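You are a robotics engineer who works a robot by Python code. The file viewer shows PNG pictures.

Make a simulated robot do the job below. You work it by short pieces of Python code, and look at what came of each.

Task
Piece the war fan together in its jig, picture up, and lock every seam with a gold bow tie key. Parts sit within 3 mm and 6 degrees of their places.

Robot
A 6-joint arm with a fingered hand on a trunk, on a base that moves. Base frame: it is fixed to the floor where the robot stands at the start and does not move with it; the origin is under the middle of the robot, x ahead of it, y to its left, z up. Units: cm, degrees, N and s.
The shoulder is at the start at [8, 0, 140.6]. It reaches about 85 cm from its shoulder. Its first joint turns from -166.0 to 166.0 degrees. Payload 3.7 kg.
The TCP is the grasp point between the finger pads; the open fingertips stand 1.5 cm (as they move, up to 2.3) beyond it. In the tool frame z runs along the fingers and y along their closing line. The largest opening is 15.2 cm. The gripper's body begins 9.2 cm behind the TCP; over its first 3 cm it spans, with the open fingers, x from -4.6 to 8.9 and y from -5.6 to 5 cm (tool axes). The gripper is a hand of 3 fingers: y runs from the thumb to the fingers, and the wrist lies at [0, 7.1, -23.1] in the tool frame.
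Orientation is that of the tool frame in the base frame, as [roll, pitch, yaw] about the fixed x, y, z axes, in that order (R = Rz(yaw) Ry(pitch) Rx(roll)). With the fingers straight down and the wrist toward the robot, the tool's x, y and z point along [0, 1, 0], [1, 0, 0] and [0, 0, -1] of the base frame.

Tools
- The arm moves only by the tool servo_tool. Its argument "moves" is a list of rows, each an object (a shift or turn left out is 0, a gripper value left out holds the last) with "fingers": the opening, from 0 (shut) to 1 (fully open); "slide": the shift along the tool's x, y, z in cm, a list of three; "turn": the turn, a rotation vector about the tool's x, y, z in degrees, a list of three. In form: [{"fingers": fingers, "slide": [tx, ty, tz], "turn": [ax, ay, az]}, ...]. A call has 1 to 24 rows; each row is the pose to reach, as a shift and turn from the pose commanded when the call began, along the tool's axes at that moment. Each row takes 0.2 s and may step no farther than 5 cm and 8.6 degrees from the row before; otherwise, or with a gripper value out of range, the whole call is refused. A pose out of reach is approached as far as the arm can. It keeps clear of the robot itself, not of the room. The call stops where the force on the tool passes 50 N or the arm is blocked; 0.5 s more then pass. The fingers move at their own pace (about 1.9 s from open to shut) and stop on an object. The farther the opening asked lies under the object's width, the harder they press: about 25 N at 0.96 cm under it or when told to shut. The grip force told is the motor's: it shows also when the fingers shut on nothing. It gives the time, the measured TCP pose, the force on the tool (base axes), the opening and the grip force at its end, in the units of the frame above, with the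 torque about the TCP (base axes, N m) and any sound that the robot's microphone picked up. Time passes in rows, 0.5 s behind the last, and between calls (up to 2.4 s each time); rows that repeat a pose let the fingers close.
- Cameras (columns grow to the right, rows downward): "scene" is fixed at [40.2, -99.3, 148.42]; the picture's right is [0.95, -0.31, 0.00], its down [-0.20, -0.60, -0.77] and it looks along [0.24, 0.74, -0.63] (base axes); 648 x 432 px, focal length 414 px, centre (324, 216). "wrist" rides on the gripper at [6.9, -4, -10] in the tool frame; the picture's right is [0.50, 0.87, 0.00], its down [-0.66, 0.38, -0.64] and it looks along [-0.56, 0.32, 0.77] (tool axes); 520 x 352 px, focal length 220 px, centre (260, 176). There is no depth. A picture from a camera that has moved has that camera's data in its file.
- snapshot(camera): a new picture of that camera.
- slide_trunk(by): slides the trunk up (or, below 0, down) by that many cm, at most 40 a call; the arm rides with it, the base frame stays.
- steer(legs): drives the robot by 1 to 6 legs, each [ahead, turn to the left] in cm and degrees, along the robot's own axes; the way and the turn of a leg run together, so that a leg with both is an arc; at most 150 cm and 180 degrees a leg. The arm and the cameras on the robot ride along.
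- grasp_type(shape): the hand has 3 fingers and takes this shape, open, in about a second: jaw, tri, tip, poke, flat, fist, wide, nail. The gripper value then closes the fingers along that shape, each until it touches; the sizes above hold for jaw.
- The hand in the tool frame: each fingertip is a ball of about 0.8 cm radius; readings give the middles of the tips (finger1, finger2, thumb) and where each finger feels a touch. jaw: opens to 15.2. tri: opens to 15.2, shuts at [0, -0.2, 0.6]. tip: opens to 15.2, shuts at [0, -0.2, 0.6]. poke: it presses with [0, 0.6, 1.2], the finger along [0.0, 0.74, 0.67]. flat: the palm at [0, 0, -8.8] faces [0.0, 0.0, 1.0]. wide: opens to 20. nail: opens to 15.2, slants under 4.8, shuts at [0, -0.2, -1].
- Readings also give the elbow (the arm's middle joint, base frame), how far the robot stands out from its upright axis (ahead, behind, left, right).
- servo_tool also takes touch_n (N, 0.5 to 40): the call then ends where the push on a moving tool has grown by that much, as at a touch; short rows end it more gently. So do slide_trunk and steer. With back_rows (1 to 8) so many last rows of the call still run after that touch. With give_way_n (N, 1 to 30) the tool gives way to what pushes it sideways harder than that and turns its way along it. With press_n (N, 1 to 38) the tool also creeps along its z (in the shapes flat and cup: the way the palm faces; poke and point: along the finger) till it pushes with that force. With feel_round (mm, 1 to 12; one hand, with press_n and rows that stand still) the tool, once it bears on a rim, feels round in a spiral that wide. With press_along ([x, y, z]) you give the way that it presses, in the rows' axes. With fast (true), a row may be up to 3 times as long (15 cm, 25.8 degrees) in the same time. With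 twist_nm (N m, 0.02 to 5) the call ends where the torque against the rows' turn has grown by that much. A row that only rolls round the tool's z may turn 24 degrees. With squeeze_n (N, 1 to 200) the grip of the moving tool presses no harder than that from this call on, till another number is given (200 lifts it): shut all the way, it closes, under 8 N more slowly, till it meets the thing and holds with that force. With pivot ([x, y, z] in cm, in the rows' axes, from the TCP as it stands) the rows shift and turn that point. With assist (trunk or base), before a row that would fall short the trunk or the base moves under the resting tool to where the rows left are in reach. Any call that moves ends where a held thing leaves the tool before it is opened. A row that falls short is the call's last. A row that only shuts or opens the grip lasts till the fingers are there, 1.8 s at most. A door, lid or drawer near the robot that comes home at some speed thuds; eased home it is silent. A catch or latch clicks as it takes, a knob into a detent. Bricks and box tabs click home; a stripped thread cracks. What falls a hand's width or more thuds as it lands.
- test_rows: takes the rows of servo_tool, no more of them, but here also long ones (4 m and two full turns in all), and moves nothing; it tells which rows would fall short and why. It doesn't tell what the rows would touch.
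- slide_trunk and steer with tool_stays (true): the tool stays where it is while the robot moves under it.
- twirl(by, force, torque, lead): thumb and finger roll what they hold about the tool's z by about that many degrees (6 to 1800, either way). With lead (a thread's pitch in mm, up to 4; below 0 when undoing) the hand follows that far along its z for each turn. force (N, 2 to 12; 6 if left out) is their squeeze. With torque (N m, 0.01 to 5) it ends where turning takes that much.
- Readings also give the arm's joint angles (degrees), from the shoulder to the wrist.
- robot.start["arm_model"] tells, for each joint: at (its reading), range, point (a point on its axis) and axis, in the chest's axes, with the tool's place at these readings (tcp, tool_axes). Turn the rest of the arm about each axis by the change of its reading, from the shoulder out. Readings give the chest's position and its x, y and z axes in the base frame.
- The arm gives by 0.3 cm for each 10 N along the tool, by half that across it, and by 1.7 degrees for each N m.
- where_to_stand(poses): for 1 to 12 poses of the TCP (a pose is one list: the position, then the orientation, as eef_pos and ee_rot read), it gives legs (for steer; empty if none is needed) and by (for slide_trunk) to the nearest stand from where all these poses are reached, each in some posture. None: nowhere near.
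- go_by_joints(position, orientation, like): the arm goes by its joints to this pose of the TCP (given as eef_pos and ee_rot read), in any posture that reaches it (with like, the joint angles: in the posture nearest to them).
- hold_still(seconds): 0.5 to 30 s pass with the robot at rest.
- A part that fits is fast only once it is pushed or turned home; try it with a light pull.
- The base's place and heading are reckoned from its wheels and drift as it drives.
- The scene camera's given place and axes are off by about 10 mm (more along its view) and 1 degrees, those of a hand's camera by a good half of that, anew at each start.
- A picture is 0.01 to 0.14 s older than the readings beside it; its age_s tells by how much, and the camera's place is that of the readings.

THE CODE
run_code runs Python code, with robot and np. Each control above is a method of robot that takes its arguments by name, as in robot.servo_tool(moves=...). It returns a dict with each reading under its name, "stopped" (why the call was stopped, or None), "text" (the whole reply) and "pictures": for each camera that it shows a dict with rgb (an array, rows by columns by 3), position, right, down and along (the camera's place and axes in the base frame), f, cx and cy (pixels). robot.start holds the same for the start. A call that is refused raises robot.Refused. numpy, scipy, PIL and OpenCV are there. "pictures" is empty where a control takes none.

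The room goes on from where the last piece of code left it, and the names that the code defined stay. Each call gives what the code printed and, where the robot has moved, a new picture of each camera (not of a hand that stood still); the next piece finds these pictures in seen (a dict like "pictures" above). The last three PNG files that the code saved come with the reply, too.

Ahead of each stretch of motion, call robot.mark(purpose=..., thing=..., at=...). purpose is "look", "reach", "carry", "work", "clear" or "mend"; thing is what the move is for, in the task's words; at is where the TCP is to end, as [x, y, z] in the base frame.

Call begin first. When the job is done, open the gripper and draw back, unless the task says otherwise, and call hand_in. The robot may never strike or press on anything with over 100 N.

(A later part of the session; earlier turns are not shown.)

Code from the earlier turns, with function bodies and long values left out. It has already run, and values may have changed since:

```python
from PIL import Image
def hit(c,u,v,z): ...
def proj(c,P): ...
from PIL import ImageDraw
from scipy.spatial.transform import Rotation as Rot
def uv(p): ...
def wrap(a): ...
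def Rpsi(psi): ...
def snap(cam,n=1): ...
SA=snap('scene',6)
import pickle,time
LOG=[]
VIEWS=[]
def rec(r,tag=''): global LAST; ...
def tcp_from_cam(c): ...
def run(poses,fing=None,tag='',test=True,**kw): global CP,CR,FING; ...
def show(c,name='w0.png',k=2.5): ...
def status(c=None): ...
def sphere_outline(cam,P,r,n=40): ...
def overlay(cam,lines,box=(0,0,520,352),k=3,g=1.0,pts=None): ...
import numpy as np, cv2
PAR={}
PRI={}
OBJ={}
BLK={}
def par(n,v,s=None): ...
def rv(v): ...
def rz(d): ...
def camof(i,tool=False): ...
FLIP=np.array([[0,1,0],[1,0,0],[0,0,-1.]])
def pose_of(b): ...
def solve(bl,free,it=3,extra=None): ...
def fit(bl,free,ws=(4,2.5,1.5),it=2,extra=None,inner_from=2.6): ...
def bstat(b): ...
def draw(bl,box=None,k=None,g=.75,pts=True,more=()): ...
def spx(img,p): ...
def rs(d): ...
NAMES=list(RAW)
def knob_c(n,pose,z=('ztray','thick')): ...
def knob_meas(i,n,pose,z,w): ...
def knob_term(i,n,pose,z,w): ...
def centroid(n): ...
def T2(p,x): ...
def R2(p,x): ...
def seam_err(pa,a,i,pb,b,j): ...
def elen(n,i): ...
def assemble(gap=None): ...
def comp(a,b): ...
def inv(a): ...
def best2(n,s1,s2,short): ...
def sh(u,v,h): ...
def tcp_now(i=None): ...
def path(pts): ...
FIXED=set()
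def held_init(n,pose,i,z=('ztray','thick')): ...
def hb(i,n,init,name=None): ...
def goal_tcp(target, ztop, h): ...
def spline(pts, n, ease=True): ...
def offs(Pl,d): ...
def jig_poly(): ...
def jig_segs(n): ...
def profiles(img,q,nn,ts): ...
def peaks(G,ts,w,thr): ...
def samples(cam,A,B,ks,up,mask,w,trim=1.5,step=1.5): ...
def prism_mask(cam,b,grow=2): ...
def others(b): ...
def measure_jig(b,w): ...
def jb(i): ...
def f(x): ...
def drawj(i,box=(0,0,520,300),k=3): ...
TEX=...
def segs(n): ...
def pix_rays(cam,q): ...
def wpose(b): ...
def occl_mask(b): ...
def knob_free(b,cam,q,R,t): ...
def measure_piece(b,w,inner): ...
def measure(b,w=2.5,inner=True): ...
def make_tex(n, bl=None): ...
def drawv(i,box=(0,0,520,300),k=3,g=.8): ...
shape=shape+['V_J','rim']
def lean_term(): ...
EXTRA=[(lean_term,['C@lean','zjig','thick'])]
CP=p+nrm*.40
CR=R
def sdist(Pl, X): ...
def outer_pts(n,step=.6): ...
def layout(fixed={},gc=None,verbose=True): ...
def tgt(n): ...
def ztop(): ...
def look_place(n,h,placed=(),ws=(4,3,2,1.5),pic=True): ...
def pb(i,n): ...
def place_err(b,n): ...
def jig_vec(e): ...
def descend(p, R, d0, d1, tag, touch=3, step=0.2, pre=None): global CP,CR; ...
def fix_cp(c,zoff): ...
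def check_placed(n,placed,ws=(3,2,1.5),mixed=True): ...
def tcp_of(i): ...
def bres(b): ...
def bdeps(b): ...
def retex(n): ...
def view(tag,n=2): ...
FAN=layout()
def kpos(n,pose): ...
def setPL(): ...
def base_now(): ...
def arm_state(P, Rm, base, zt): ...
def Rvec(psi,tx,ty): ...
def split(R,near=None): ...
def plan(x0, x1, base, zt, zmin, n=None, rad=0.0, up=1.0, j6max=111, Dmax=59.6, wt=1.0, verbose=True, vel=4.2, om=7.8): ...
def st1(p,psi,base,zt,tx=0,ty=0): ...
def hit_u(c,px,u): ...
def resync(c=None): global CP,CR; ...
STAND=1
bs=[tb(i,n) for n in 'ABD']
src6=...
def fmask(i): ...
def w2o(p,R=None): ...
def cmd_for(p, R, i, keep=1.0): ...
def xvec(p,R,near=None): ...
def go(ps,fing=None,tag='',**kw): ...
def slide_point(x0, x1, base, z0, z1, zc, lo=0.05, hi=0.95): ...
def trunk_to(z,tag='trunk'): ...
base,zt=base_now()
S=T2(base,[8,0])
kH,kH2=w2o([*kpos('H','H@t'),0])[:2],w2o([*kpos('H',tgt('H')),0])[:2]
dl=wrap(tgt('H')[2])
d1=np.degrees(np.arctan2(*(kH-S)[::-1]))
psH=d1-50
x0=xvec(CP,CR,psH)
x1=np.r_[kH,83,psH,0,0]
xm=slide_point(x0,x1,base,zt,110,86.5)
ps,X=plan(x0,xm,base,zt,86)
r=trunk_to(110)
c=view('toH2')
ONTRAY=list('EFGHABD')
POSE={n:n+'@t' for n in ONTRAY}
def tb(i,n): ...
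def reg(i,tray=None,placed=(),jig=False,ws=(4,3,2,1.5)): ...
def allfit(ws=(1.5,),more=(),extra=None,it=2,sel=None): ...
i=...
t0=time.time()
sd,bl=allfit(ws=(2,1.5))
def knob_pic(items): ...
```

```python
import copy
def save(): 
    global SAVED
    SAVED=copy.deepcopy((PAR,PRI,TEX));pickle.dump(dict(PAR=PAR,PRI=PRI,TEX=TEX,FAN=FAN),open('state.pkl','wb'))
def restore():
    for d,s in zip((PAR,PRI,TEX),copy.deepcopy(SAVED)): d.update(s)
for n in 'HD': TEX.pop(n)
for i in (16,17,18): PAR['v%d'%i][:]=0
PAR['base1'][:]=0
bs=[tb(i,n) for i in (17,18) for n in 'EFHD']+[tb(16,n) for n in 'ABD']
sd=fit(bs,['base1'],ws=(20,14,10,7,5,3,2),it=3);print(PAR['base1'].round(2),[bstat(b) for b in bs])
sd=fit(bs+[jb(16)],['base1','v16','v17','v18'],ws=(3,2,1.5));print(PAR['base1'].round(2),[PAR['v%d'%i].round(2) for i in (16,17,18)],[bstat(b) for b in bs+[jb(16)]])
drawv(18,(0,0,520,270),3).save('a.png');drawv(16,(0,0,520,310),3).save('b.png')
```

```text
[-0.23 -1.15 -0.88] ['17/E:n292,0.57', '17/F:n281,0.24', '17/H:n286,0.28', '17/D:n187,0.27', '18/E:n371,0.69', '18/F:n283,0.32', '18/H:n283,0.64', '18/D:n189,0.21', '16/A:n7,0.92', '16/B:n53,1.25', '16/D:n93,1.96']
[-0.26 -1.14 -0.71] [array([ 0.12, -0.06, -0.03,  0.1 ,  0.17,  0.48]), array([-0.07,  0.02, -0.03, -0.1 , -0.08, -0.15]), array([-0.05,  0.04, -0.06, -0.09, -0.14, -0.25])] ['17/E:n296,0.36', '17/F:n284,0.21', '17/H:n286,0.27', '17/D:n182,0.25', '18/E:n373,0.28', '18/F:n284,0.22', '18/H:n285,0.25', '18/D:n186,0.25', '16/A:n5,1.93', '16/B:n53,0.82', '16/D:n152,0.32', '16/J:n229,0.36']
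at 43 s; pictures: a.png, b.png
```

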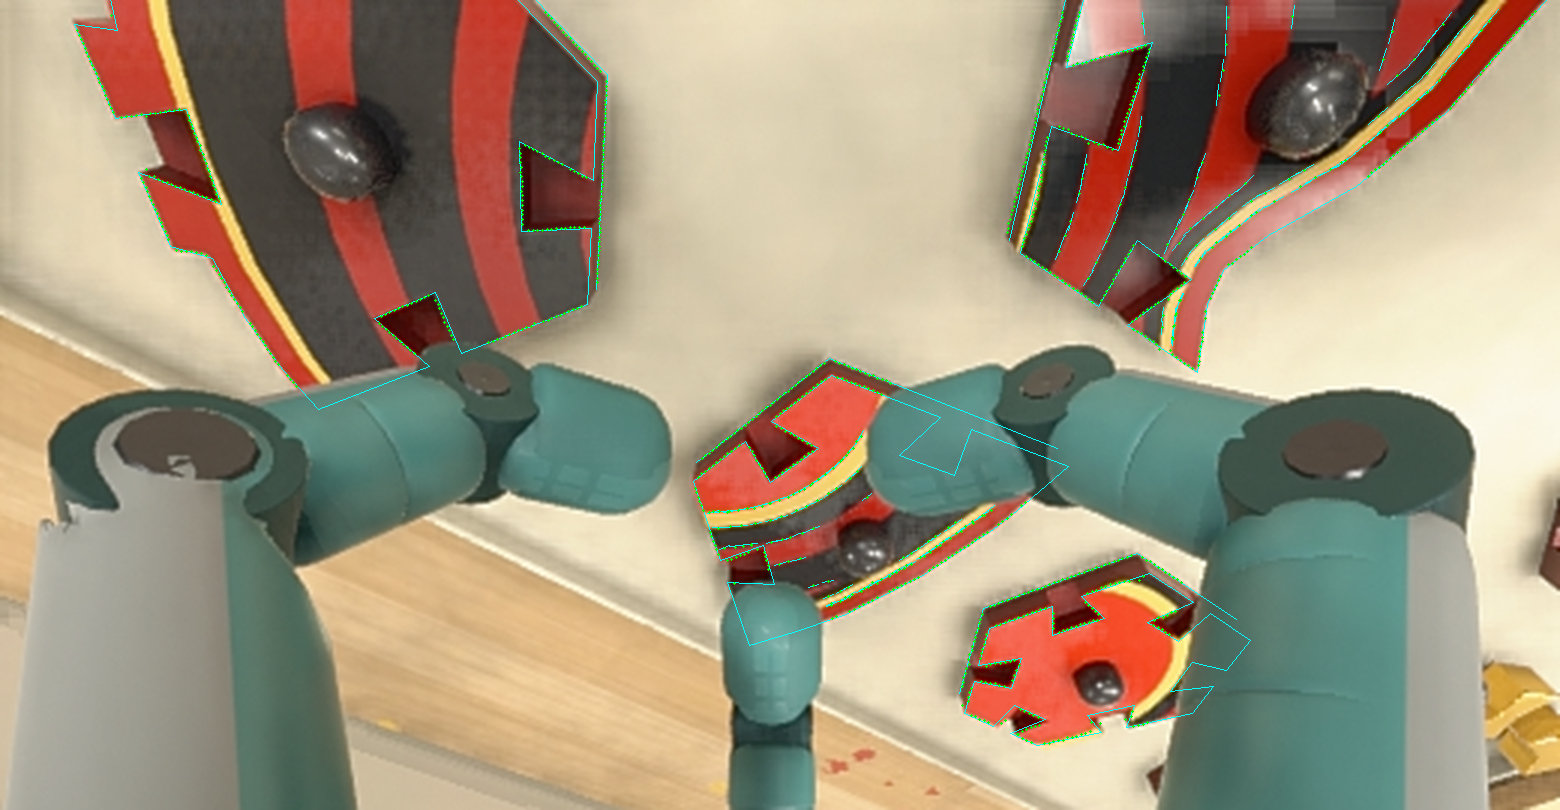

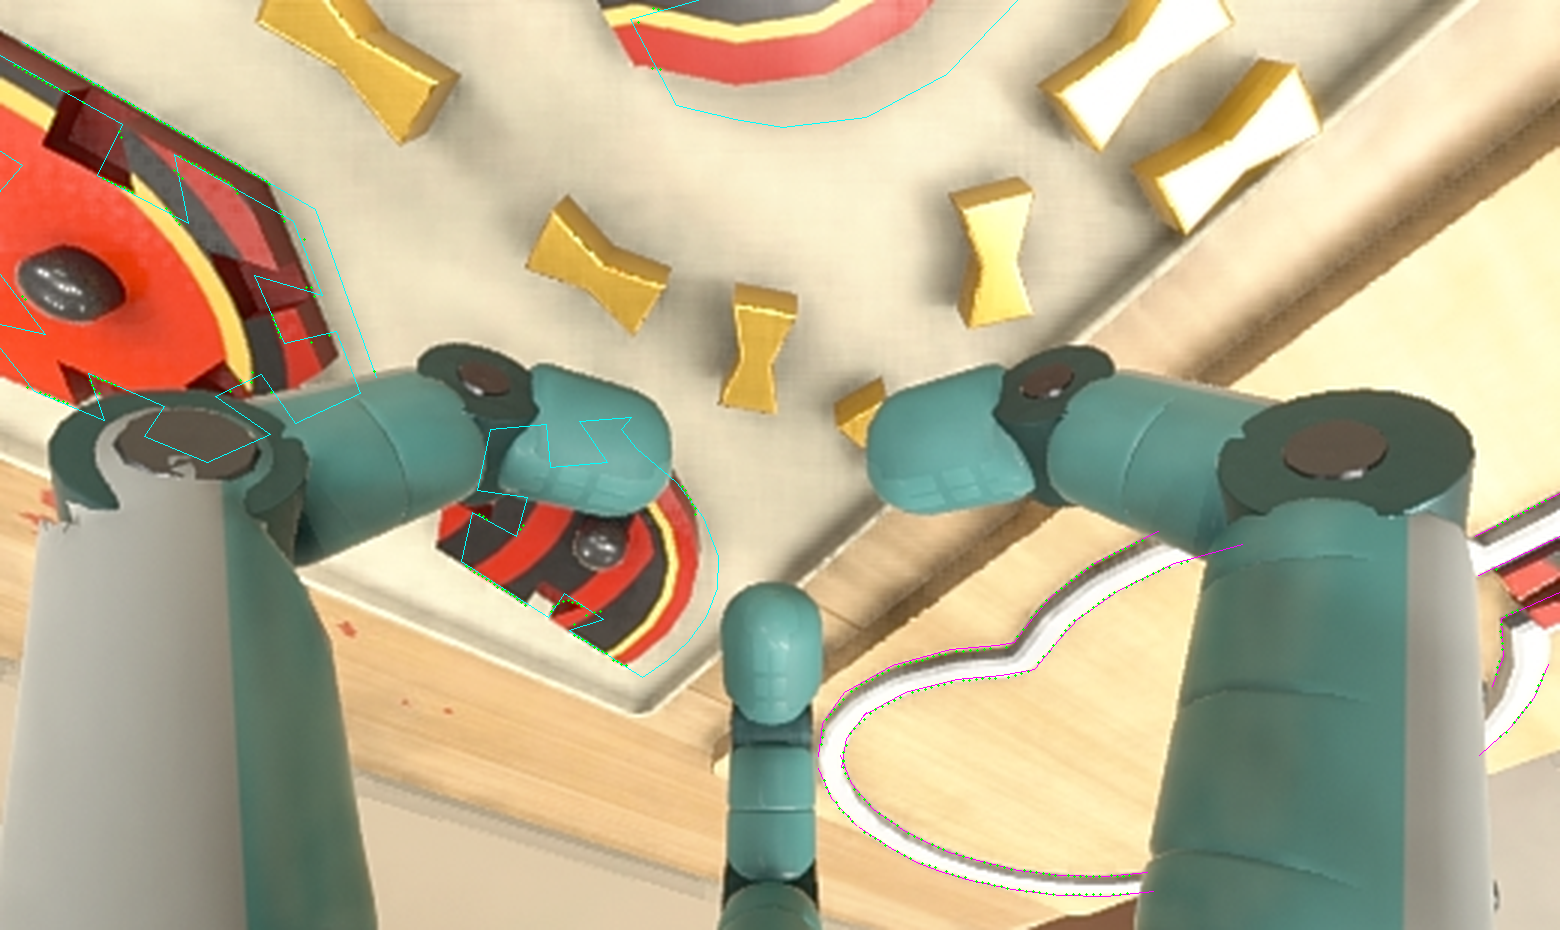

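```python
S1=snap('scene',4)
d=np.abs(S1['rgb'].astype(int)-SA['rgb'].astype(int)).sum(-1)
o=Image.new('RGB',(1500,1160));o.paste(Image.fromarray(np.clip(d[110:400,210:460]*1.5,0,255).astype(np.uint8)).resize((1000,1160),Image.LANCZOS),(0,0));o.save('a.png')
def free_view(i,bs,ws):
    k='v%d'%i;old=PRI[k];PRI[k]=(np.zeros(6),np.array([3,3,.5,.5,.5,3.]));sd=fit(bs,[k],ws=ws,it=3);PRI[k]=old
    t,R=tcp_of(i);t0,R0=VIEWS[i]['T'];print(i,'shift',(t-t0).round(2),'rot',Rot.from_matrix(R@R0.T).as_rotvec(degrees=True).round(2),sd[k].round(2),[bstat(b) for b in bs])
free_view(17,[tb(17,n) for n in 'EFHD'],(3,2,1.5));free_view(18,[tb(18,n) for n in 'EFHD'],(3,2,1.5))
free_view(16,[jb(16)],(3,2,1.5));free_view(16,[tb(16,n) for n in 'ABD'],(20,14,10,7,5,3,2,1.5))
for c_ in VIEWS[15:19]: print(c_['poses'][0]['position'],c_['poses'][-1]['position'],[p_['age_s'] for p_ in c_['poses']],c_['read']['robot x, y, heading'])
measure(jb(16),6);drawv(16,(0,0,520,310),3).save('b.png')
```

```text
17 shift [-0.78 -1.11 -0.03] rot [-0.14 -0.14 -0.88] [0.01 0.01 0.   0.03 0.04 0.02] ['17/E:n295,0.33', '17/F:n284,0.20', '17/H:n286,0.28', '17/D:n182,0.26']
18 shift [-0.76 -1.08 -0.07] rot [-0.13 -0.19 -1.  ] [0.01 0.01 0.   0.03 0.03 0.02] ['18/E:n373,0.28', '18/F:n284,0.22', '18/H:n285,0.30', '18/D:n187,0.25']
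16 shift [-0.55 -1.11  0.01] rot [-0.02  0.03 -0.88] [0.07 0.04 0.05 0.09 0.06 0.1 ] ['16/J:n225,0.18']
16 shift [ 0.44 -0.2  -0.14] rot [-0.06 -0.07 -0.89] [0.01 0.01 0.03 0.08 0.08 0.02] ['16/A:n90,0.19', '16/B:n173,0.20', '16/D:n299,0.16']
[67.17  9.53 97.44] [67.17  9.53 97.44] [0.022, 0.022] [27.45, -1.37, -6.0]
[ 67.61 -17.95  97.6 ] [ 67.61 -17.95  97.6 ] [0.035, 0.035] [29.86, -2.14, -43.7]
[ 61.51 -52.79  96.25] [ 61.51 -52.79  96.25] [0.031, 0.031] [29.86, -2.14, -43.7]
[ 61.51 -52.68  96.33] [ 61.51 -52.68  96.33] [0.046, 0.046] [29.86, -2.14, -43.7]
at 43 s; pictures: a.png, b.png
```

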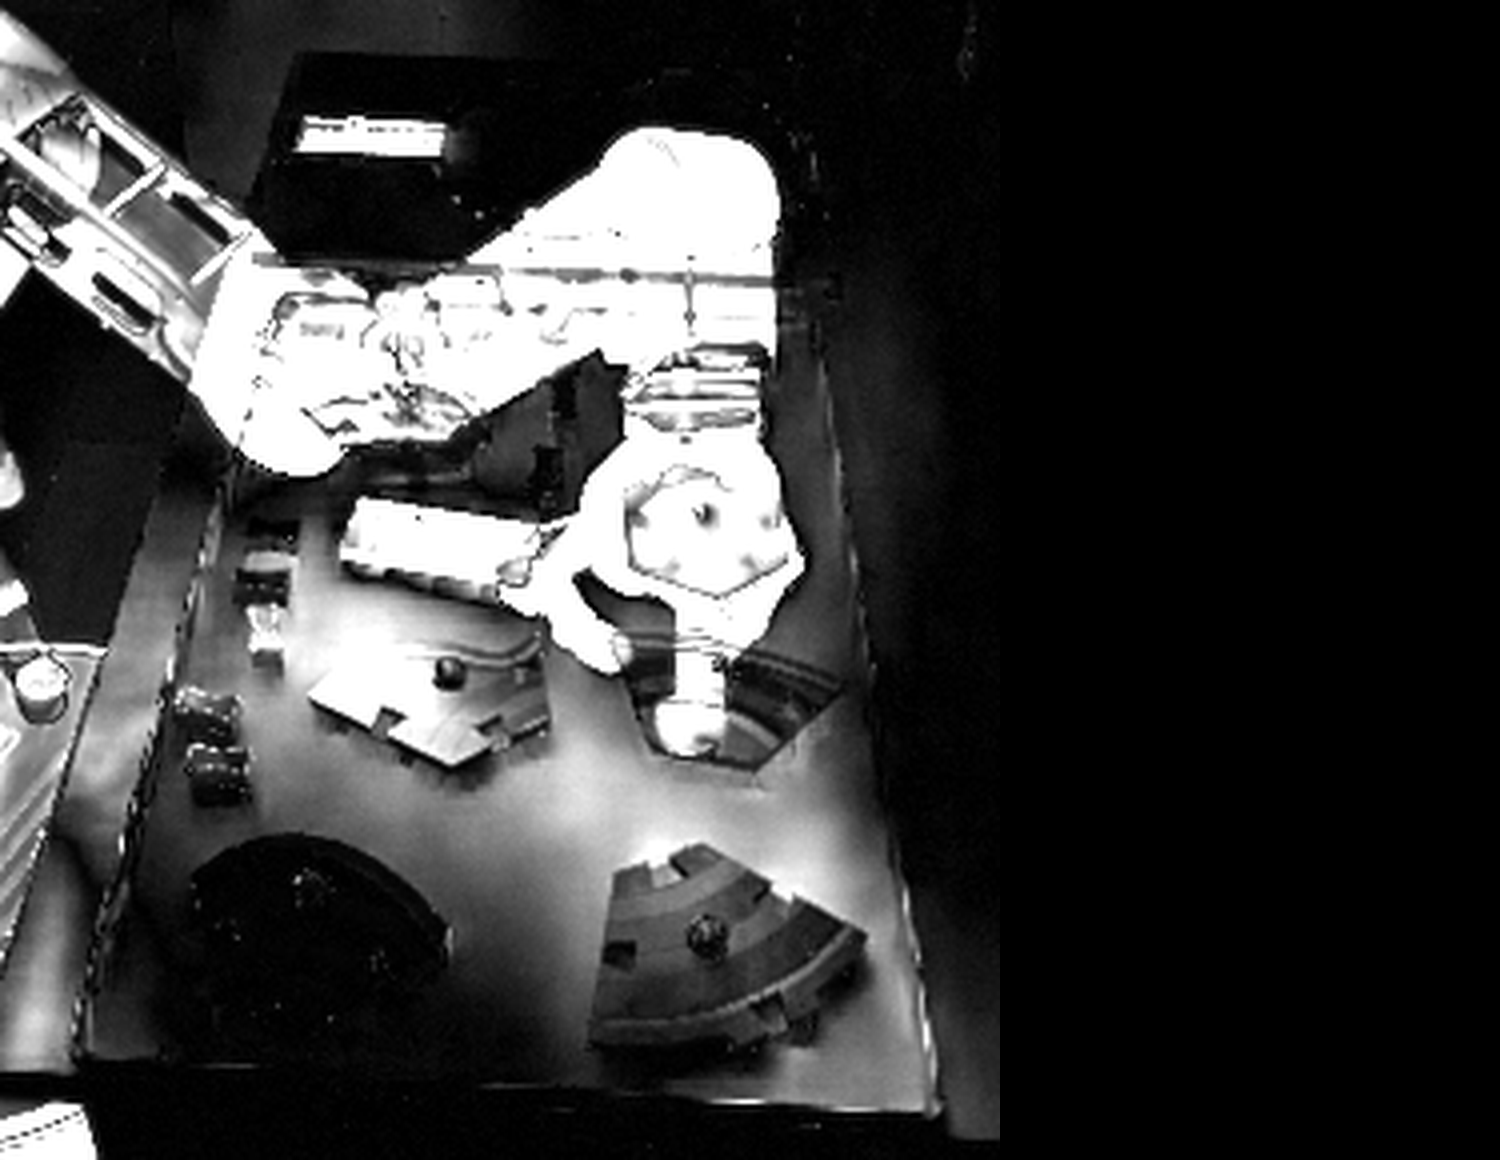

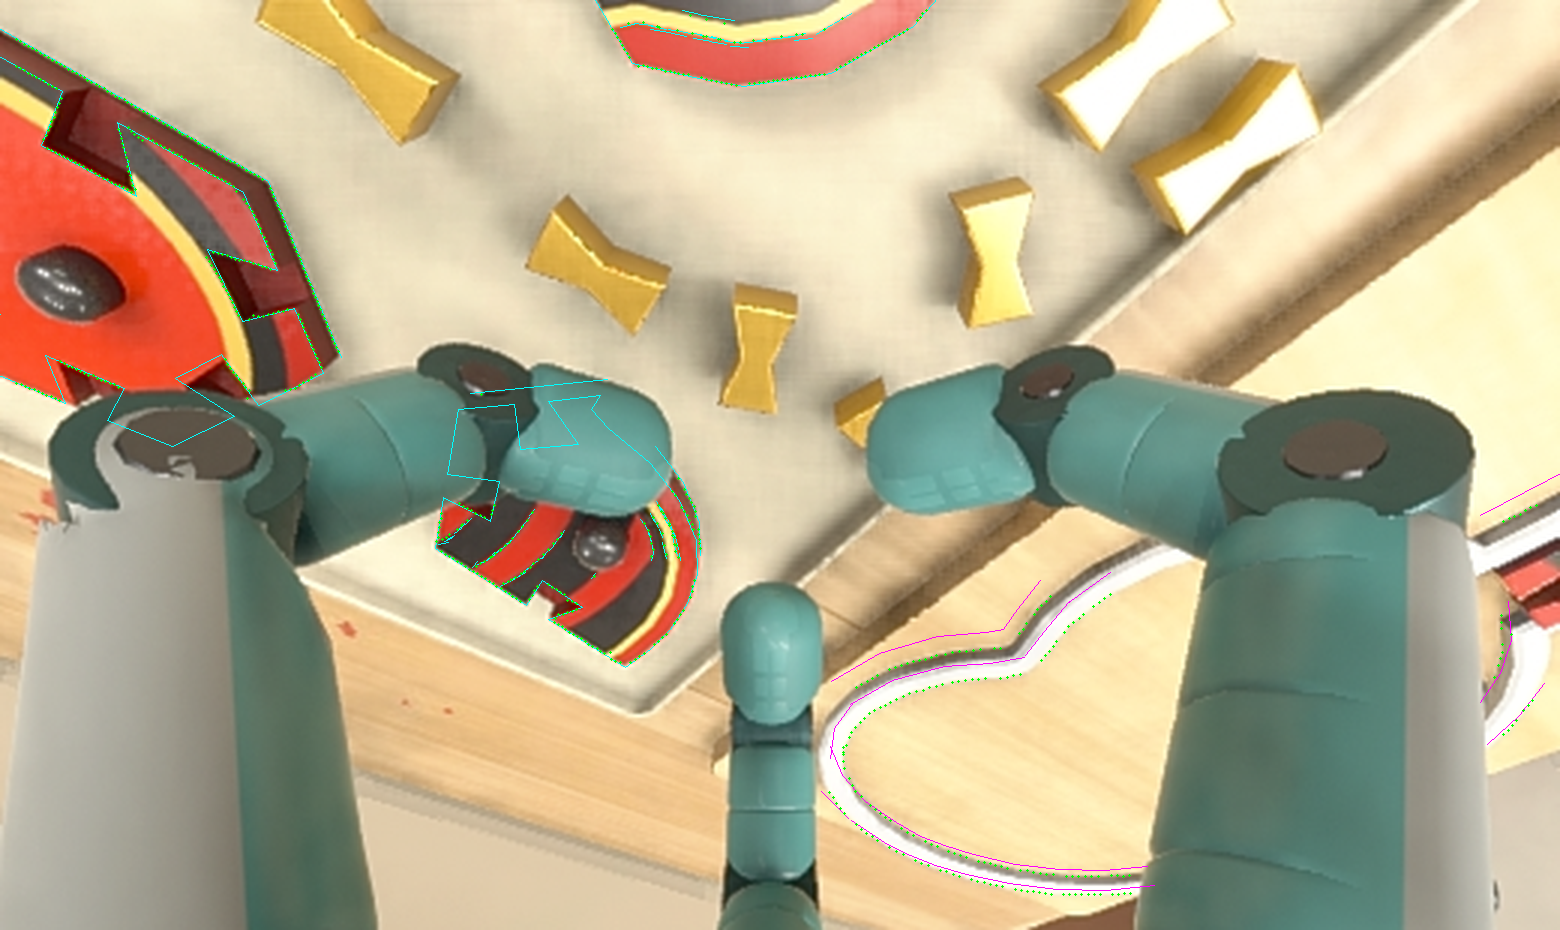

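```python
par('scale',[0,0],5)
def world_segs(b):
    s=segs(b['obj']);R,t=pose_of(b);k=1+PAR['scale'][int(b['obj']=='J')]/100*(b['obj']!='K')
    return np.c_[s[:,:2]*k,s[:,4]]@R.T+t,np.c_[s[:,2:4]*k,s[:,4]]@R.T+t,s[:,5].astype(int),R,t
_bdeps=bdeps
def bdeps(b): return _bdeps(b)+['scale']
# fresh measurements at each block's own best pose
for b in BLK.values():
    if b['obj'] in 'HD' and b['view'] not in (16,17,18) and not b.get('off'): measure(b,1.5)
for n in 'ABD': measure(tb(16,n),1.5)
keep=PAR['v16'].copy();PAR['v16'][:]=0;free_view(16,[jb(16)],(3,2,1.5));PAR['v16'][:]=keep
save()
for n in NAMES: PRI[n+'@t']=(PAR[n+'@t'].copy(),np.array([3,3,5.]))
for k in list(PRI):
    if k.startswith('C@') and k!='C@t': PRI[k]=(PRI[k][0],PRI[k][1]*4)
PRI['J@j']=(PAR['J@j'].copy(),np.array([3,3,3.]));PRI['mount']=(np.zeros(7),np.array([.4,.4,.4,.6,.6,.6,.01]));PRI['base1']=(np.zeros(3),np.array([1,1,1.5]))
bl=[b for b in BLK.values() if not b.get('off') and len(b.get('I',[]))]
def free_all(bl,shapes=True):
    vs=sorted({b['view'] for b in bl if b['view']!='S' and not b.get('tool')})
    return (shape if shapes else [])+['mount','scene','ztray','zjig','bias','scale']+['base%d'%s for s in range(1,STAND+1)]+['v%d'%i for i in vs]+[b['pose'] for b in bl]
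for c_,it in ((30,4),(3,2),(.6,2)):
    for b in bl: b['c']=c_
    sd=solve(bl,free_all(bl,c_<1),it,EXTRA)
for k in ['mount','scene','ztray','zjig','scale','base1','J@j','thick','bias']: print(k,PAR[k].round(3),sd[k].round(3))
for i in range(19):
    if 'v%d'%i in sd: print(i,PAR['v%d'%i].round(2))
print(' '.join(bstat(b) for b in bl))
```

```text
16 shift [-0.55 -1.11  0.01] rot [-0.03  0.03 -0.88] [0.07 0.04 0.05 0.09 0.06 0.1 ] ['16/J:n225,0.18']
mount [-0.264  0.379  0.096 -0.357 -0.264 -0.058  0.001] [0.061 0.061 0.259 0.032 0.06  0.063 0.01 ]
scene [ 0.839 -0.5    0.203 -0.459  0.358  0.09 ] [0.216 0.175 0.343 0.114 0.126 0.093]
ztray [78.431] [0.266]
zjig [79.594] [0.264]
scale [-3.056 -1.808] [0.171 0.336]
base1 [-0.165 -0.531 -0.839] [0.076 0.072 0.068]
J@j [ 66.98   17.399 -22.628] [0.112 0.084 0.087]
thick [1.055] [0.006]
bias [-0.216  0.146  0.187  0.005  0.046] [0.029 0.054 0.048 0.042 0.108]
0 [ 0.01  0.   -0.08 -0.02  0.12 -0.05]
1 [ 0.02 -0.05  0.09 -0.   -0.05 -0.06]
2 [-0.05  0.08  0.02  0.05 -0.03  0.17]
4 [-0.08  0.01  0.06  0.02  0.06  0.03]
5 [-0.04  0.01  0.03  0.09 -0.08 -0.06]
6 [ 0.06  0.    0.04  0.01 -0.06 -0.02]
7 [ 0.01 -0.09 -0.04  0.03  0.05  0.01]
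8 [-0.03  0.14  0.03 -0.03  0.02 -0.03]
9 [ 0.   -0.08 -0.01  0.04  0.04  0.04]
10 [-0.    0.07 -0.02 -0.04  0.04 -0.07]
11 [-0.03 -0.02 -0.01 -0.05  0.08  0.03]
12 [-0.04 -0.02 -0.01 -0.05  0.12  0.07]
13 [ 0.02  0.06  0.05 -0.03  0.02 -0.06]
14 [ 0.1   0.01 -0.   -0.04 -0.05  0.05]
15 [ 0.04 -0.11  0.04  0.03 -0.09  0.  ]
16 [-0.04  0.01 -0.11 -0.    0.05 -0.06]
17 [ 0.01 -0.01 -0.02 -0.03 -0.05  0.07]
18 [ 0.03 -0.   -0.04  0.01 -0.05 -0.04]
1/E:n428,0.12 1/F:n354,0.17 1/G:n171,0.16 1/H:n112,0.16 1/A:n314,0.16 1/B:n155,0.13 1/D:n184,0.19 1/C:n419,0.11 2/E:n175,0.12 2/F:n271,0.16 2/A:n463,0.15 2/B:n251,0.15 2/D:n138,0.21 2/C:n353,0.09 0/E:n428,0.11 0/F:n406,0.12 0/G:n404,0.09 0/H:n176,0.15 0/D:n164,0.14 0/C:n56,0.19 S/E:n113,0.35 S/F:n106,0.30 S/G:n87,0.24 S/H:n119,0.28 S/A:n68,0.29 S/B:n65,0.43 S/D:n86,0.44 S/C:n99,0.37 4/E:n144,0.12 4/F:n116,0.17 4/A:n306,0.13 4/D:n108,0.15 4/B:n271,0.14 4/C:n249,0.11 5/E:n49,0.10 5/F:n85,0.15 5/A:n281,0.14 5/D:n177,0.18 5/B:n291,0.14 5/C:n373,0.14 6/E:n52,0.10 6/F:n70,0.15 6/A:n294,0.16 6/D:n198,0.15 6/B:n296,0.15 7/E:n31,0.16 7/F:n182,0.20 7/A:n204,0.11 7/D:n158,0.17 7/B:n283,0.10 6/C:n358,0.15 7/C:n357,0.22 8/C:n361,0.15 9/C:n185,0.15 8/J:n372,0.17 9/J:n396,0.21 10/J:n452,0.22 10/C:n112,0.07 11/C:n101,0.17 11/J:n354,0.09 12/C:n365,0.20 12/J:n408,0.10 13/J:n364,0.12 14/J:n420,0.12 15/J:n337,0.17 15/C:n189,0.14 16/A:n90,0.17 16/B:n173,0.20 16/D:n299,0.16 17/E:n295,0.23 17/F:n284,0.13 17/H:n286,0.14 17/D:n182,0.21 18/E:n373,0.16 18/F:n284,0.15 18/H:n285,0.12 18/D:n187,0.20 16/J:n225,0.16
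at 43 s; pictures: none, as the robot has not moved
```

```python
def bake():
    k,kj=1+PAR['scale']/100
    for n in NAMES:
        for p in('V_','S_','K_'): PAR[p+n]*=k
        if n in TEX: TEX[n][:,:2]*=k
        FAN[n][:2]*=kj
    PAR['sock']*=k;PAR['V_J']*=kj;PAR['rim'][[0,2]]*=kj;PAR['scale'][:]=0
    for p in PRI:
        if p[:2] in('V_','K_') or '@' in p: PRI[p]=(PAR[p].copy(),PRI[p][1])
def allfit(ws=(1.5,),more=(),extra=None,it=2,sel=None):
    bl=[b for b in BLK.values() if not b.get('off') and (sel is None or sel(b))]
    for b in bl:
        if b['view']!='S': tcp_of(b['view'])
    sd=fit(bl,free_all(bl)+list(more),ws=ws,extra=EXTRA+(extra or []),it=it);bake();return sd,bl
bake();t0=time.time()
sd,bl=allfit(ws=(2.5,1.5))
for n in NAMES: TEX.pop(n,None)
sd,bl=allfit(ws=(1.5,),sel=lambda b:not b.get('mixed') or True)
print([(n,make_tex(n)) for n in NAMES])
sd,bl=allfit();print([retex(n) for n in NAMES],time.time()-t0)
for k in ['mount','ztray','zjig','base1','J@j','thick','sock','rim','bias']: print(k,PAR[k].round(3),sd[k].round(3))
FAN=layout();print(elen('C',0),jig_poly()[:2].round(2),(comp(inv(PAR['J@j']),PAR['C@j'])-FAN['C']).round(2))
for i in (6,7,8,12,13):
    b=BLK[(i,'C@h%d'%i)];R_,t_=pose_of(b);print(i,(t_+R_@np.r_[PAR['K_C'],0]).round(2))
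save()
knob_pic([(17,'H','H@t'),(18,'H','H@t'),(17,'E','E@t'),(18,'E','E@t'),(18,'F','F@t'),(16,'D','D@t'),(16,'B','B@t'),(15,'C','C@j'),(1,'G','G@t'),(4,'A','A@t'),(4,'C','C@t2'),(5,'C','C@t2')]).save('a.png')
```

```text
[('E', 171), ('F', 200), ('G', 176), ('H', 175), ('A', 205), ('B', 179), ('D', 87), ('C', 146)]
[0.007, 0.015, 0.01, 0.06, 0.018, 0.041, 0.074, 0.008] 19.444788455963135
mount [-0.253  0.382  0.077 -0.36  -0.273 -0.052  0.   ] [0.061 0.061 0.259 0.032 0.06  0.063 0.01 ]
ztray [78.462] [0.266]
zjig [79.608] [0.264]
base1 [-0.173 -0.536 -0.825] [0.076 0.072 0.068]
J@j [ 67.043  17.371 -22.644] [0.113 0.084 0.087]
thick [1.05] [0.006]
sock [0.532 0.976 1.63 ] [0.007 0.008 0.006]
rim [1.125 0.797 0.174] [0.009 0.018 0.019]
bias [-0.202  0.159  0.201  0.002  0.056] [0.03  0.056 0.05  0.043 0.116]
gap,clear [0.043 0.092]
HC[ 0.02 -0.01  0.18] HE[0.05 0.01 0.05] EG[ 0.03 -0.01 -0.15] GF[ 0.03 -0.    0.19] FA[0.04 0.01 0.4 ] AB[ 0.03 -0.02 -0.7 ] BH[ 0.03 -0.    0.13] HD[0.01 0.01 0.17] BD[0.07 0.   0.45] AD[ 0.06  0.   -0.25] FD[0.05 0.   0.16] GD[ 0.05  0.01 -0.51] ED[ 0.21 -0.02 -4.27]
E[0.03 0.09 0.1  0.12 0.13] F[0.08 0.08 0.1  0.13 0.14] G[0.03 0.05 0.08 0.12 0.17] H[0.08 0.08 0.09 0.12 0.16] A[0.01 0.05 0.09 0.11 0.16] B[0.03 0.06 0.1  0.13 0.41] C[0.05 0.06 0.08 0.09 0.1 ]
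4.531399942554238 [[-0.04 -2.35]
 [12.09 -2.36]] [ 0.12 -0.06 -0.04]
6 [ 0.21 -0.11  1.67]
7 [ 0.19 -0.1   1.69]
8 [ 0.19 -0.09  1.74]
12 [ 0.42 -0.21 -0.22]
13 [ 0.09 -0.32  0.09]
at 43 s; pictures: a.png
```

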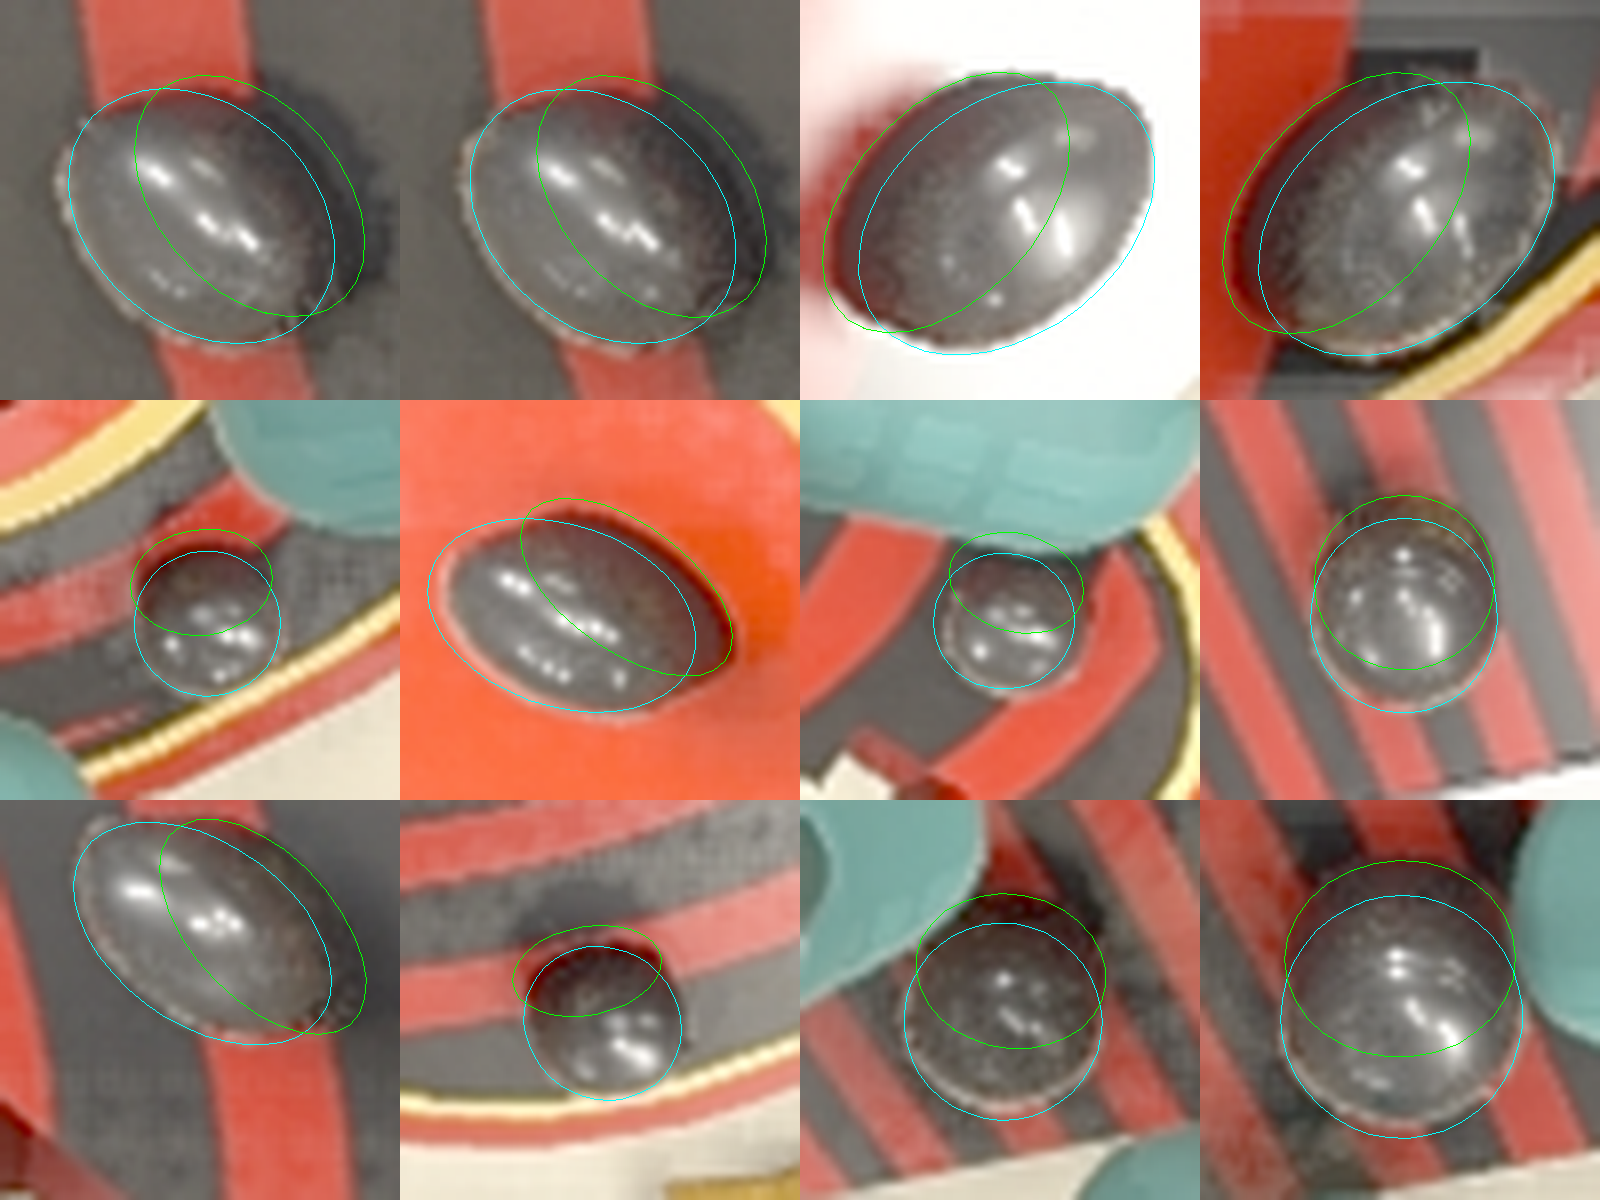

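```python
GRIP=np.array([-.13,.04,.15]);PAR['knob'][:]=[.87,.72]
src7=r'''
def keypoly(d=0):
    L,W1,W0=PAR['key'][:3];P_=np.array([[0,-W0],[L,-W1],[L,W1],[0,W0],[-L,W1],[-L,-W1]]);return offs(P_,d) if d else P_
def key_segs(n):
    H,c=PAR['key'][3:5];out=[]
    for d,z in ((0,-H),(0,-c),(-c,0)):
        a=keypoly(d);out.append(np.c_[a,np.roll(a,-1,0),np.full(6,z),np.full(6,2 if z==-H else 0)])
    a=keypoly()[[1,2,4,5]]
    return np.concatenate(out)
def key_sil(b,cam,A,B,R):
    C=cam['position'];up=R[:,2];ks=[]
    for k in range(6):
        c=[k,6+k,12+k];out=np.cross(B[k]-A[k],up);out/=np.linalg.norm(out);ks.append(c[int(np.argmax([((A[j]-C)@out)/((C-A[j])@up) for j in c]))])
    # upright corner edges
    return ks
def measure_key(b,w,inner):
    cam=camof(b['view'],b.get('tool',False));A,B,ty,R,t=world_segs(b);mask=fmask(b['view']).copy();camw=camof(b['view']);z=wpose(b)[1];dist=np.linalg.norm(z-camw['position'])
    for o in others(b):
        if np.linalg.norm(wpose(o)[1]-camw['position'])<dist and (o['obj']=='K' or o.get('tool')): mask|=prism_mask(camw,o,2)
    ks=key_sil(b,cam,A,B,R)
    if b.get('nobottom'): ks=[k for k in ks if k>=6]
    q,nn,kk=samples(cam,A,B,ks,R[:,2],mask,w,1.3,1.0)
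    if len(q):
        own=prism_mask(camw,b,0);pz=q+nn*1.6;g=~own[pz[:,1].astype(int),pz[:,0].astype(int)];q,nn,kk=q[g],nn[g],kk[g]
    if not len(q): b['I']=np.zeros(0,int);b['PX']=np.zeros((0,2));b['WT']=np.zeros(0);return
    ts=np.arange(-w-2,w+2.01,.25);pr,gr=profiles(cam['rgb'].astype(np.float32),q,nn,ts)
    G=(gr[...,2]-gr[...,1]) if b.get('dark') else gr[...,2]
    tt,ok,j=peaks(G,ts,w,14)
    if not b.get('dark'):
        ins=pr[np.arange(len(q)),np.maximum(j-8,0)];ok&=ins[:,2]<150
    b['I']=kk[ok];b['PX']=(q+nn*tt[:,None])[ok];b['WT']=np.full(ok.sum(),.95)
'''
exec(src7)
OBJ['K']=dict(fn=key_segs,deps=['key'],se=[]);par('key',[1.55,.85,.43,1.8,.06],[.3,.3,.3,.4,.02])
def pose_of(b):
    p=PAR[b['pose']]
    if b.get('tool'): return rv([p[4],p[5],0])@FLIP@rz(p[2]),np.array([p[0],p[1],p[3]])
    z=sum((PAR['key'][3] if k=='key' else PAR[k][0]) for k in b['z'])
    R=rz(p[2])
    if len(p)>3: z=z+p[3];R=rv([p[4],p[5],0])@R
    return R,np.array([p[0],p[1],z])
# first guesses from the scene picture: top-face end points
KRAW=[('a',(85,508),(182,508)),('a',(45,393),(146,402)),('a',(147,176),(168,276)),('a',(83,107),(180,107)),('b',(82,931),(178,931)),
      ('b',(80,255),(175,255)),('b',(252,298),(348,298)),('b',(240,197),(338,200)),('b',(415,312),(472,232)),('b',(610,262),(645,168)),('b',(590,405),(672,358)),('b',(648,565),(650,468)),('b',(615,760),(630,668))]
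zk=PAR['ztray'][0]+1.8
for j,(im,a,b_) in enumerate(KRAW):
    A_,B_=hit(camof('S'),*spx(im,a),zk)[:2],hit(camof('S'),*spx(im,b_),zk)[:2];par('k%d@t'%j,[*(A_+B_)/2,np.degrees(np.arctan2(*(B_-A_)[::-1]))],[1,1,15])
KPOSE={j:'k%d@t'%j for j in range(13)}
def kb(i,j): return BLK.setdefault((i,KPOSE[j]),dict(view=i,obj='K',pose=KPOSE[j],z=['ztray','key']))
def key_visible(i,j,maxd=32):
    cam=camof(i);P_=np.r_[PAR[KPOSE[j]][:2],zk-.9];d=P_-cam['position']
    if d@cam['along']<3 or np.linalg.norm(d)>maxd: return False
    q=proj(cam,P_);return 12<q[0]<508 and 8<q[1]<340 and not fmask(i)[int(q[1]),int(q[0])]
kbl=[kb(i,j) for i in (0,1,2,4,5,6,7,16) for j in range(13) if key_visible(i,j,36)]
kp=list(KPOSE.values())
fit(kbl,kp,ws=(5,4,3),it=3);sd=fit(kbl,kp+['key'],ws=(3,2,1.5,1.5),it=2)
print(PAR['key'].round(3),sd['key'].round(3));print([bstat(b)+b['pose'] for b in kbl])
for j in range(13): print(j,uv([*PAR[KPOSE[j]][:2],0])[:2],round(PAR[KPOSE[j]][2]+22.5,1),sd[KPOSE[j]].round(2))
drawv(16,(70,0,460,160),4).save('a.png');drawv(4,(190,0,460,300),4).save('b.png')
```

```text
[1.597 0.882 0.432 1.567 0.044] [0.004 0.006 0.006 0.018 0.018]
['0/K:n33,0.08k0@t', '1/K:n23,0.31k11@t', '1/K:n52,0.19k12@t', '2/K:n49,0.18k4@t', '2/K:n23,0.10k5@t', '2/K:n27,0.41k6@t', '2/K:n16,0.86k7@t', '2/K:n28,0.23k8@t', '2/K:n43,0.19k11@t', '2/K:n56,0.11k12@t', '4/K:n105,0.14k4@t', '4/K:n19,0.57k6@t', '4/K:n28,0.46k8@t', '4/K:n11,0.73k9@t', '4/K:n25,0.18k11@t', '4/K:n67,0.16k12@t', '5/K:n35,0.72k8@t', '5/K:n14,1.10k9@t', '5/K:n29,0.29k10@t', '5/K:n32,0.18k12@t', '6/K:n33,0.68k8@t', '6/K:n12,0.62k9@t', '6/K:n22,0.29k10@t', '6/K:n38,0.15k12@t', '7/K:n40,0.52k8@t', '7/K:n6,0.62k9@t', '7/K:n21,0.26k10@t', '7/K:n23,0.20k12@t', '16/K:n39,0.08k6@t', '16/K:n54,0.30k7@t', '16/K:n85,0.53k8@t', '16/K:n77,0.51k10@t',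 '16/K:n111,0.26k11@t', '16/K:n112,0.33k12@t']
0 [ 60.1 -22.1] -0.1 [0.02 0.01 0.73]
1 [ 59.  -18.6] -5.2 [ 1.  1. 15.]
2 [ 61. -13.] -78.5 [ 1.  1. 15.]
3 [60.2 -9.2] -0.2 [ 1.  1. 15.]
4 [60.1 -4.5] -0.5 [0.   0.01 0.19]
5 [60.2 17.5] 0.2 [0.04 0.03 1.57]
6 [65.9 16.2] -2.9 [0.01 0.01 0.56]
7 [65.7 18.9] 27.2 [0.01 0.01 0.68]
8 [70.7 17.2] 49.9 [0.01 0.01 0.41]
9 [76.2 19.2] 35.6 [0.05 0.04 2.17]
10 [76.7 13.8] 28.7 [0.01 0.01 0.57]
11 [77.4  9.1] 91.6 [0.01 0.01 0.29]
12 [76.4  2.6] 81.7 [0.01 0.01 0.21]
at 43 s; pictures: a.png, b.png
```

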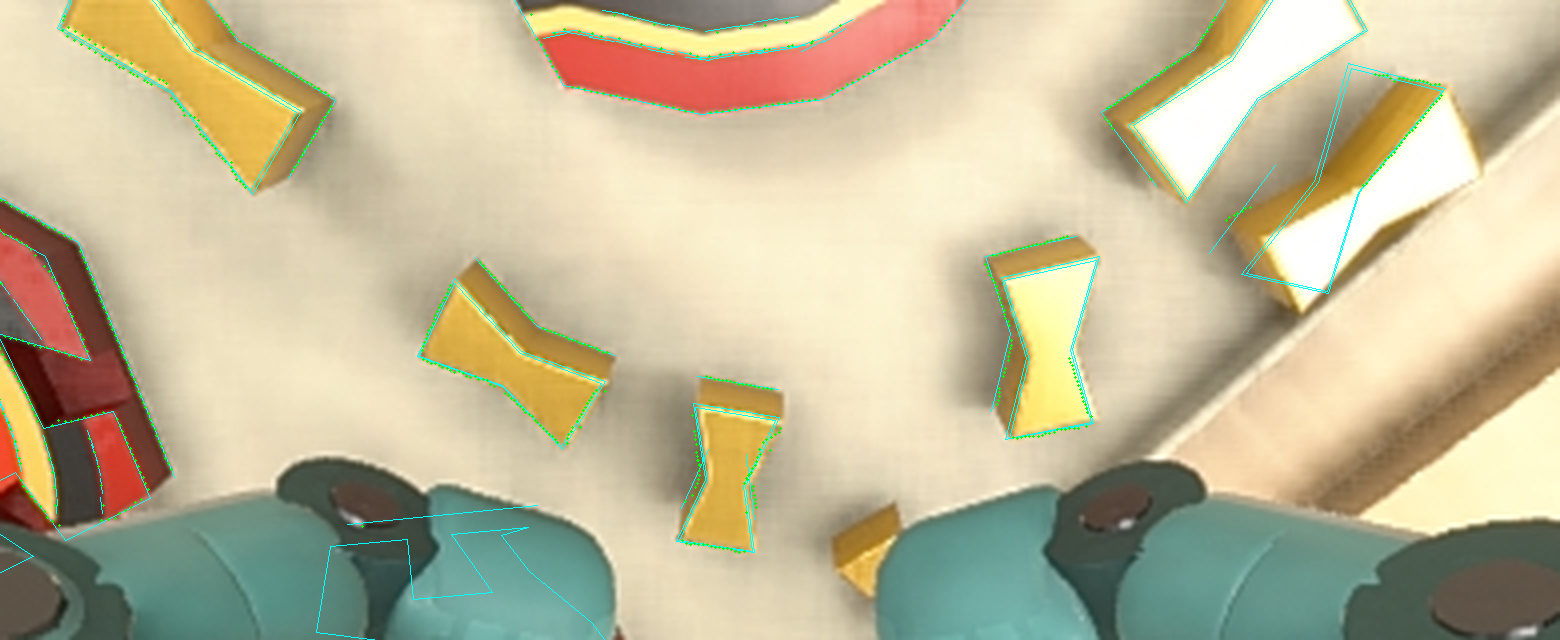

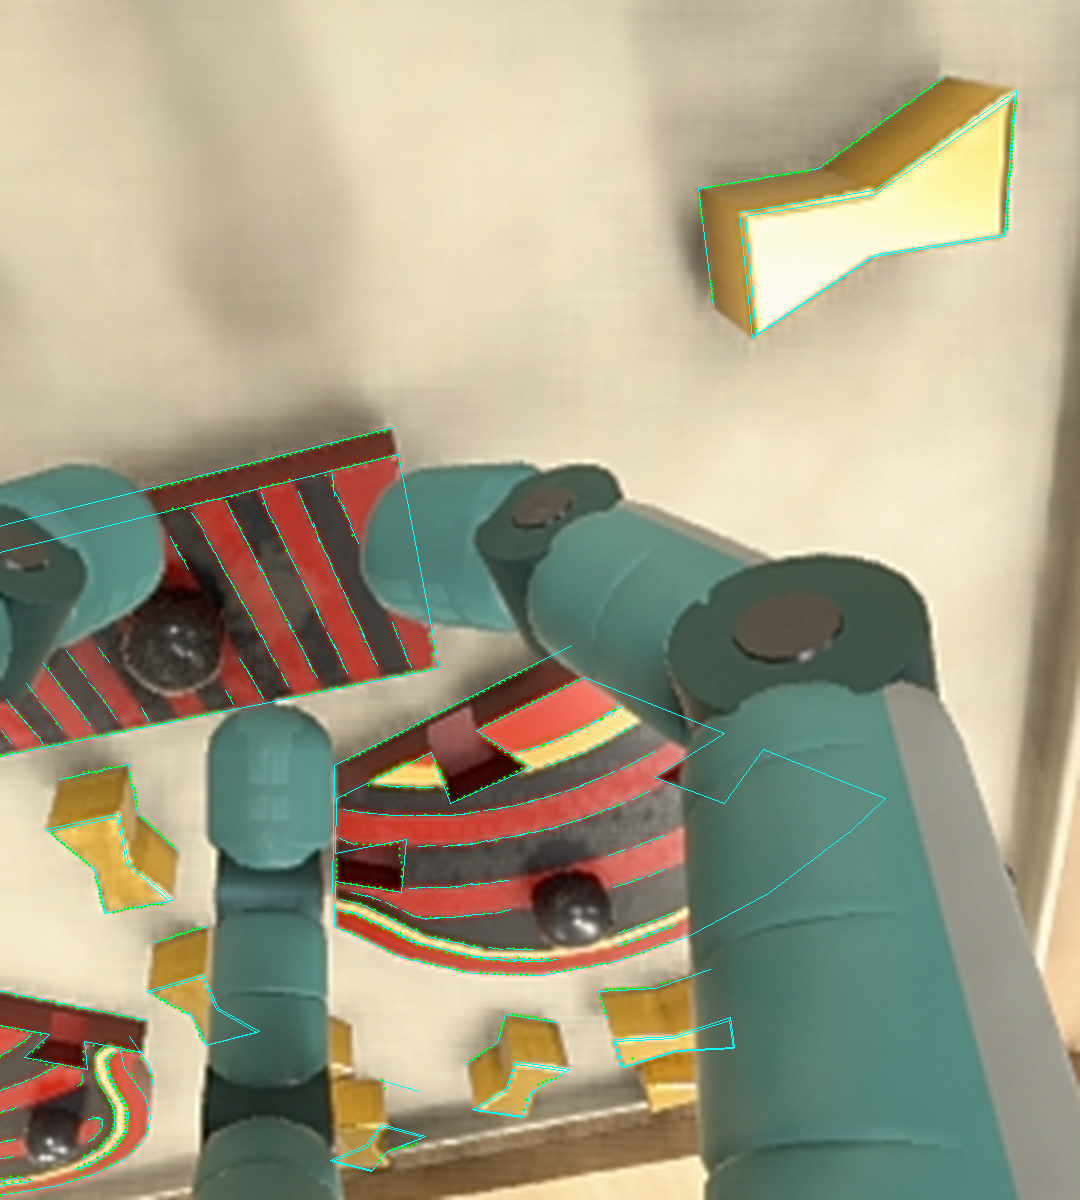

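```python
for b in kbl: b['off']=True
def ttop(): return PAR['ztray'][0]+PAR['thick'][0]
def grasp_pose(n,psi,dz=0):
    R=Rpsi(psi);return np.r_[kpos(n,POSE[n]),ttop()+dz]-R@(GRIP*[1,1,0]),R
def over(n,psi,dz=2.7,fing=.24,zmin=None,tag=None,keep=.5,**kw):
    # psi: odometry frame, unwrapped so that the way from the present yaw is the wanted one
    base,zt=base_now();bth=PAR['base%d'%STAND][2];g,Rg=grasp_pose(n,psi+bth,dz);p,R=cmd_for(g,Rg,len(VIEWS)-1,keep)
    x0=xvec(CP,CR,kw.pop('psi0',psi));x1=xvec(p,R,psi);ps,X=plan(x0,x1,base,zt,zmin or g[2]+1.3,**kw)
    r=go(ps,fing,tag='over'+n);c=view('over'+n);status(c);return c
def look_tray(n,ws=(5,3,2,1.5)):
    i=len(VIEWS)-1;oth=[m for m in ONTRAY if m!=n];tcp_of(i);tb(i,n);bs=reg(i,oth,ws=ws)
    old=PAR[POSE[n]].copy();par('tmp',old,[2,2,10]);b=dict(tb(i,n),pose='tmp');k=(i,POSE[n]);keep=BLK.pop(k);BLK[(i,'tmp')]=b
    fit([b],['tmp'],ws=ws);BLK.pop((i,'tmp'));BLK[k]=keep;d=PAR['tmp']-old;print(n,'moved by',d.round(2),bstat(b))
    if np.hypot(*d[:2])<.3 and abs(d[2])<1.5 and len(b['I'])>100: fit(bs+[keep],['v%d'%i],ws=(3,2,1.5));print(PAR['v%d'%i].round(2),bstat(keep));ok=True
    else: print('CHECK');ok=False
    cam=camof(i);im=drawv(i,(80,20,440,260),4);d_=ImageDraw.Draw(im);q=(proj(cam,sphere_outline(cam,knob_c(n,POSE[n]),.87))-[80,20])*4;d_.line([tuple(x) for x in q],fill=(255,0,255));im.save('a.png');return ok
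base,zt=base_now();S=T2(base,[8,0]);kH=w2o([*kpos('H','H@t'),0])[:2];kH2=w2o([*kpos('H',tgt('H')),0])[:2];d1=np.degrees(np.arctan2(*(kH-S)[::-1]));dl=wrap(tgt('H')[2]-PAR['H@t'][2])
for ph in (-45,-50,-55,-60): print(ph,st1([*kH,79.5],d1+ph,base,110),st1([*kH2,80.6],d1+ph+dl,base,129),st1([*kH2,83],d1+ph+dl,base,129))
psH=d1-52;c=over('H',psH);look_tray('H')
```

```text
-45 [ 57.5  84.  134.2  96.2] [ 60.  103.  -62.  110.3] [ 59.  109.  -66.5 109.4]
-50 [ 58.   85.2 129.   97. ] [ 59.5 102.5 -67.6 109.1] [ 58.5 107.8 -71.7 108.5]
-55 [ 58.6  86.3 123.7  97.9] [ 58.9 101.4 -72.8 108.1] [ 58.  106.2 -76.7 107.6]
-60 [ 59.1  87.3 118.2  98.9] [ 58.4 100.  -77.9 107.2] [ 57.4 104.5 -81.7 106.9]
plan n4 step3.1/2.0 Dmax57.9 j6max109 j7 142..129 elbow93 tilt0 z82.3-86.5
t 44.4 pos [67.25, -60.24, 81.99] rot [-179.9, 0.0, 159.4] F [0.0, 0.3, 0.4] T [-0.02, -0.01, 0.03] w 3.74 gf 0.1 stop None
  tips [[2.23, 1.3, -1.05], [-2.29, 1.28, -1.01], [0.01, -2.58, -1.03]] q [9.6, 62.6, 0.0, 51.3, -32.8, -89.7, -129.7] chest [29.57, -2.23, 110.16]
  view 19 camTCP [ 67.43 -60.24  81.91] [ 1.7998e+02 -1.0000e-01  1.5949e+02] cmd [ 67.24 -60.69  82.31] [-1.7999e+02 -3.0000e-02  1.5935e+02]
view 19 [-0.1  -0.08 -0.    0.02 -0.07 -0.03] 19/E:n91,0.16 19/F:n226,0.19 19/B:n28,0.46 19/D:n91,0.24
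H moved by [-0.01 -0.02  0.01] 19/H:n420,0.27
[-0.08 -0.06 -0.02  0.04 -0.08 -0.02] 19/H:n424,0.22
at 44 s; pictures: scene, wrist, a.png
```

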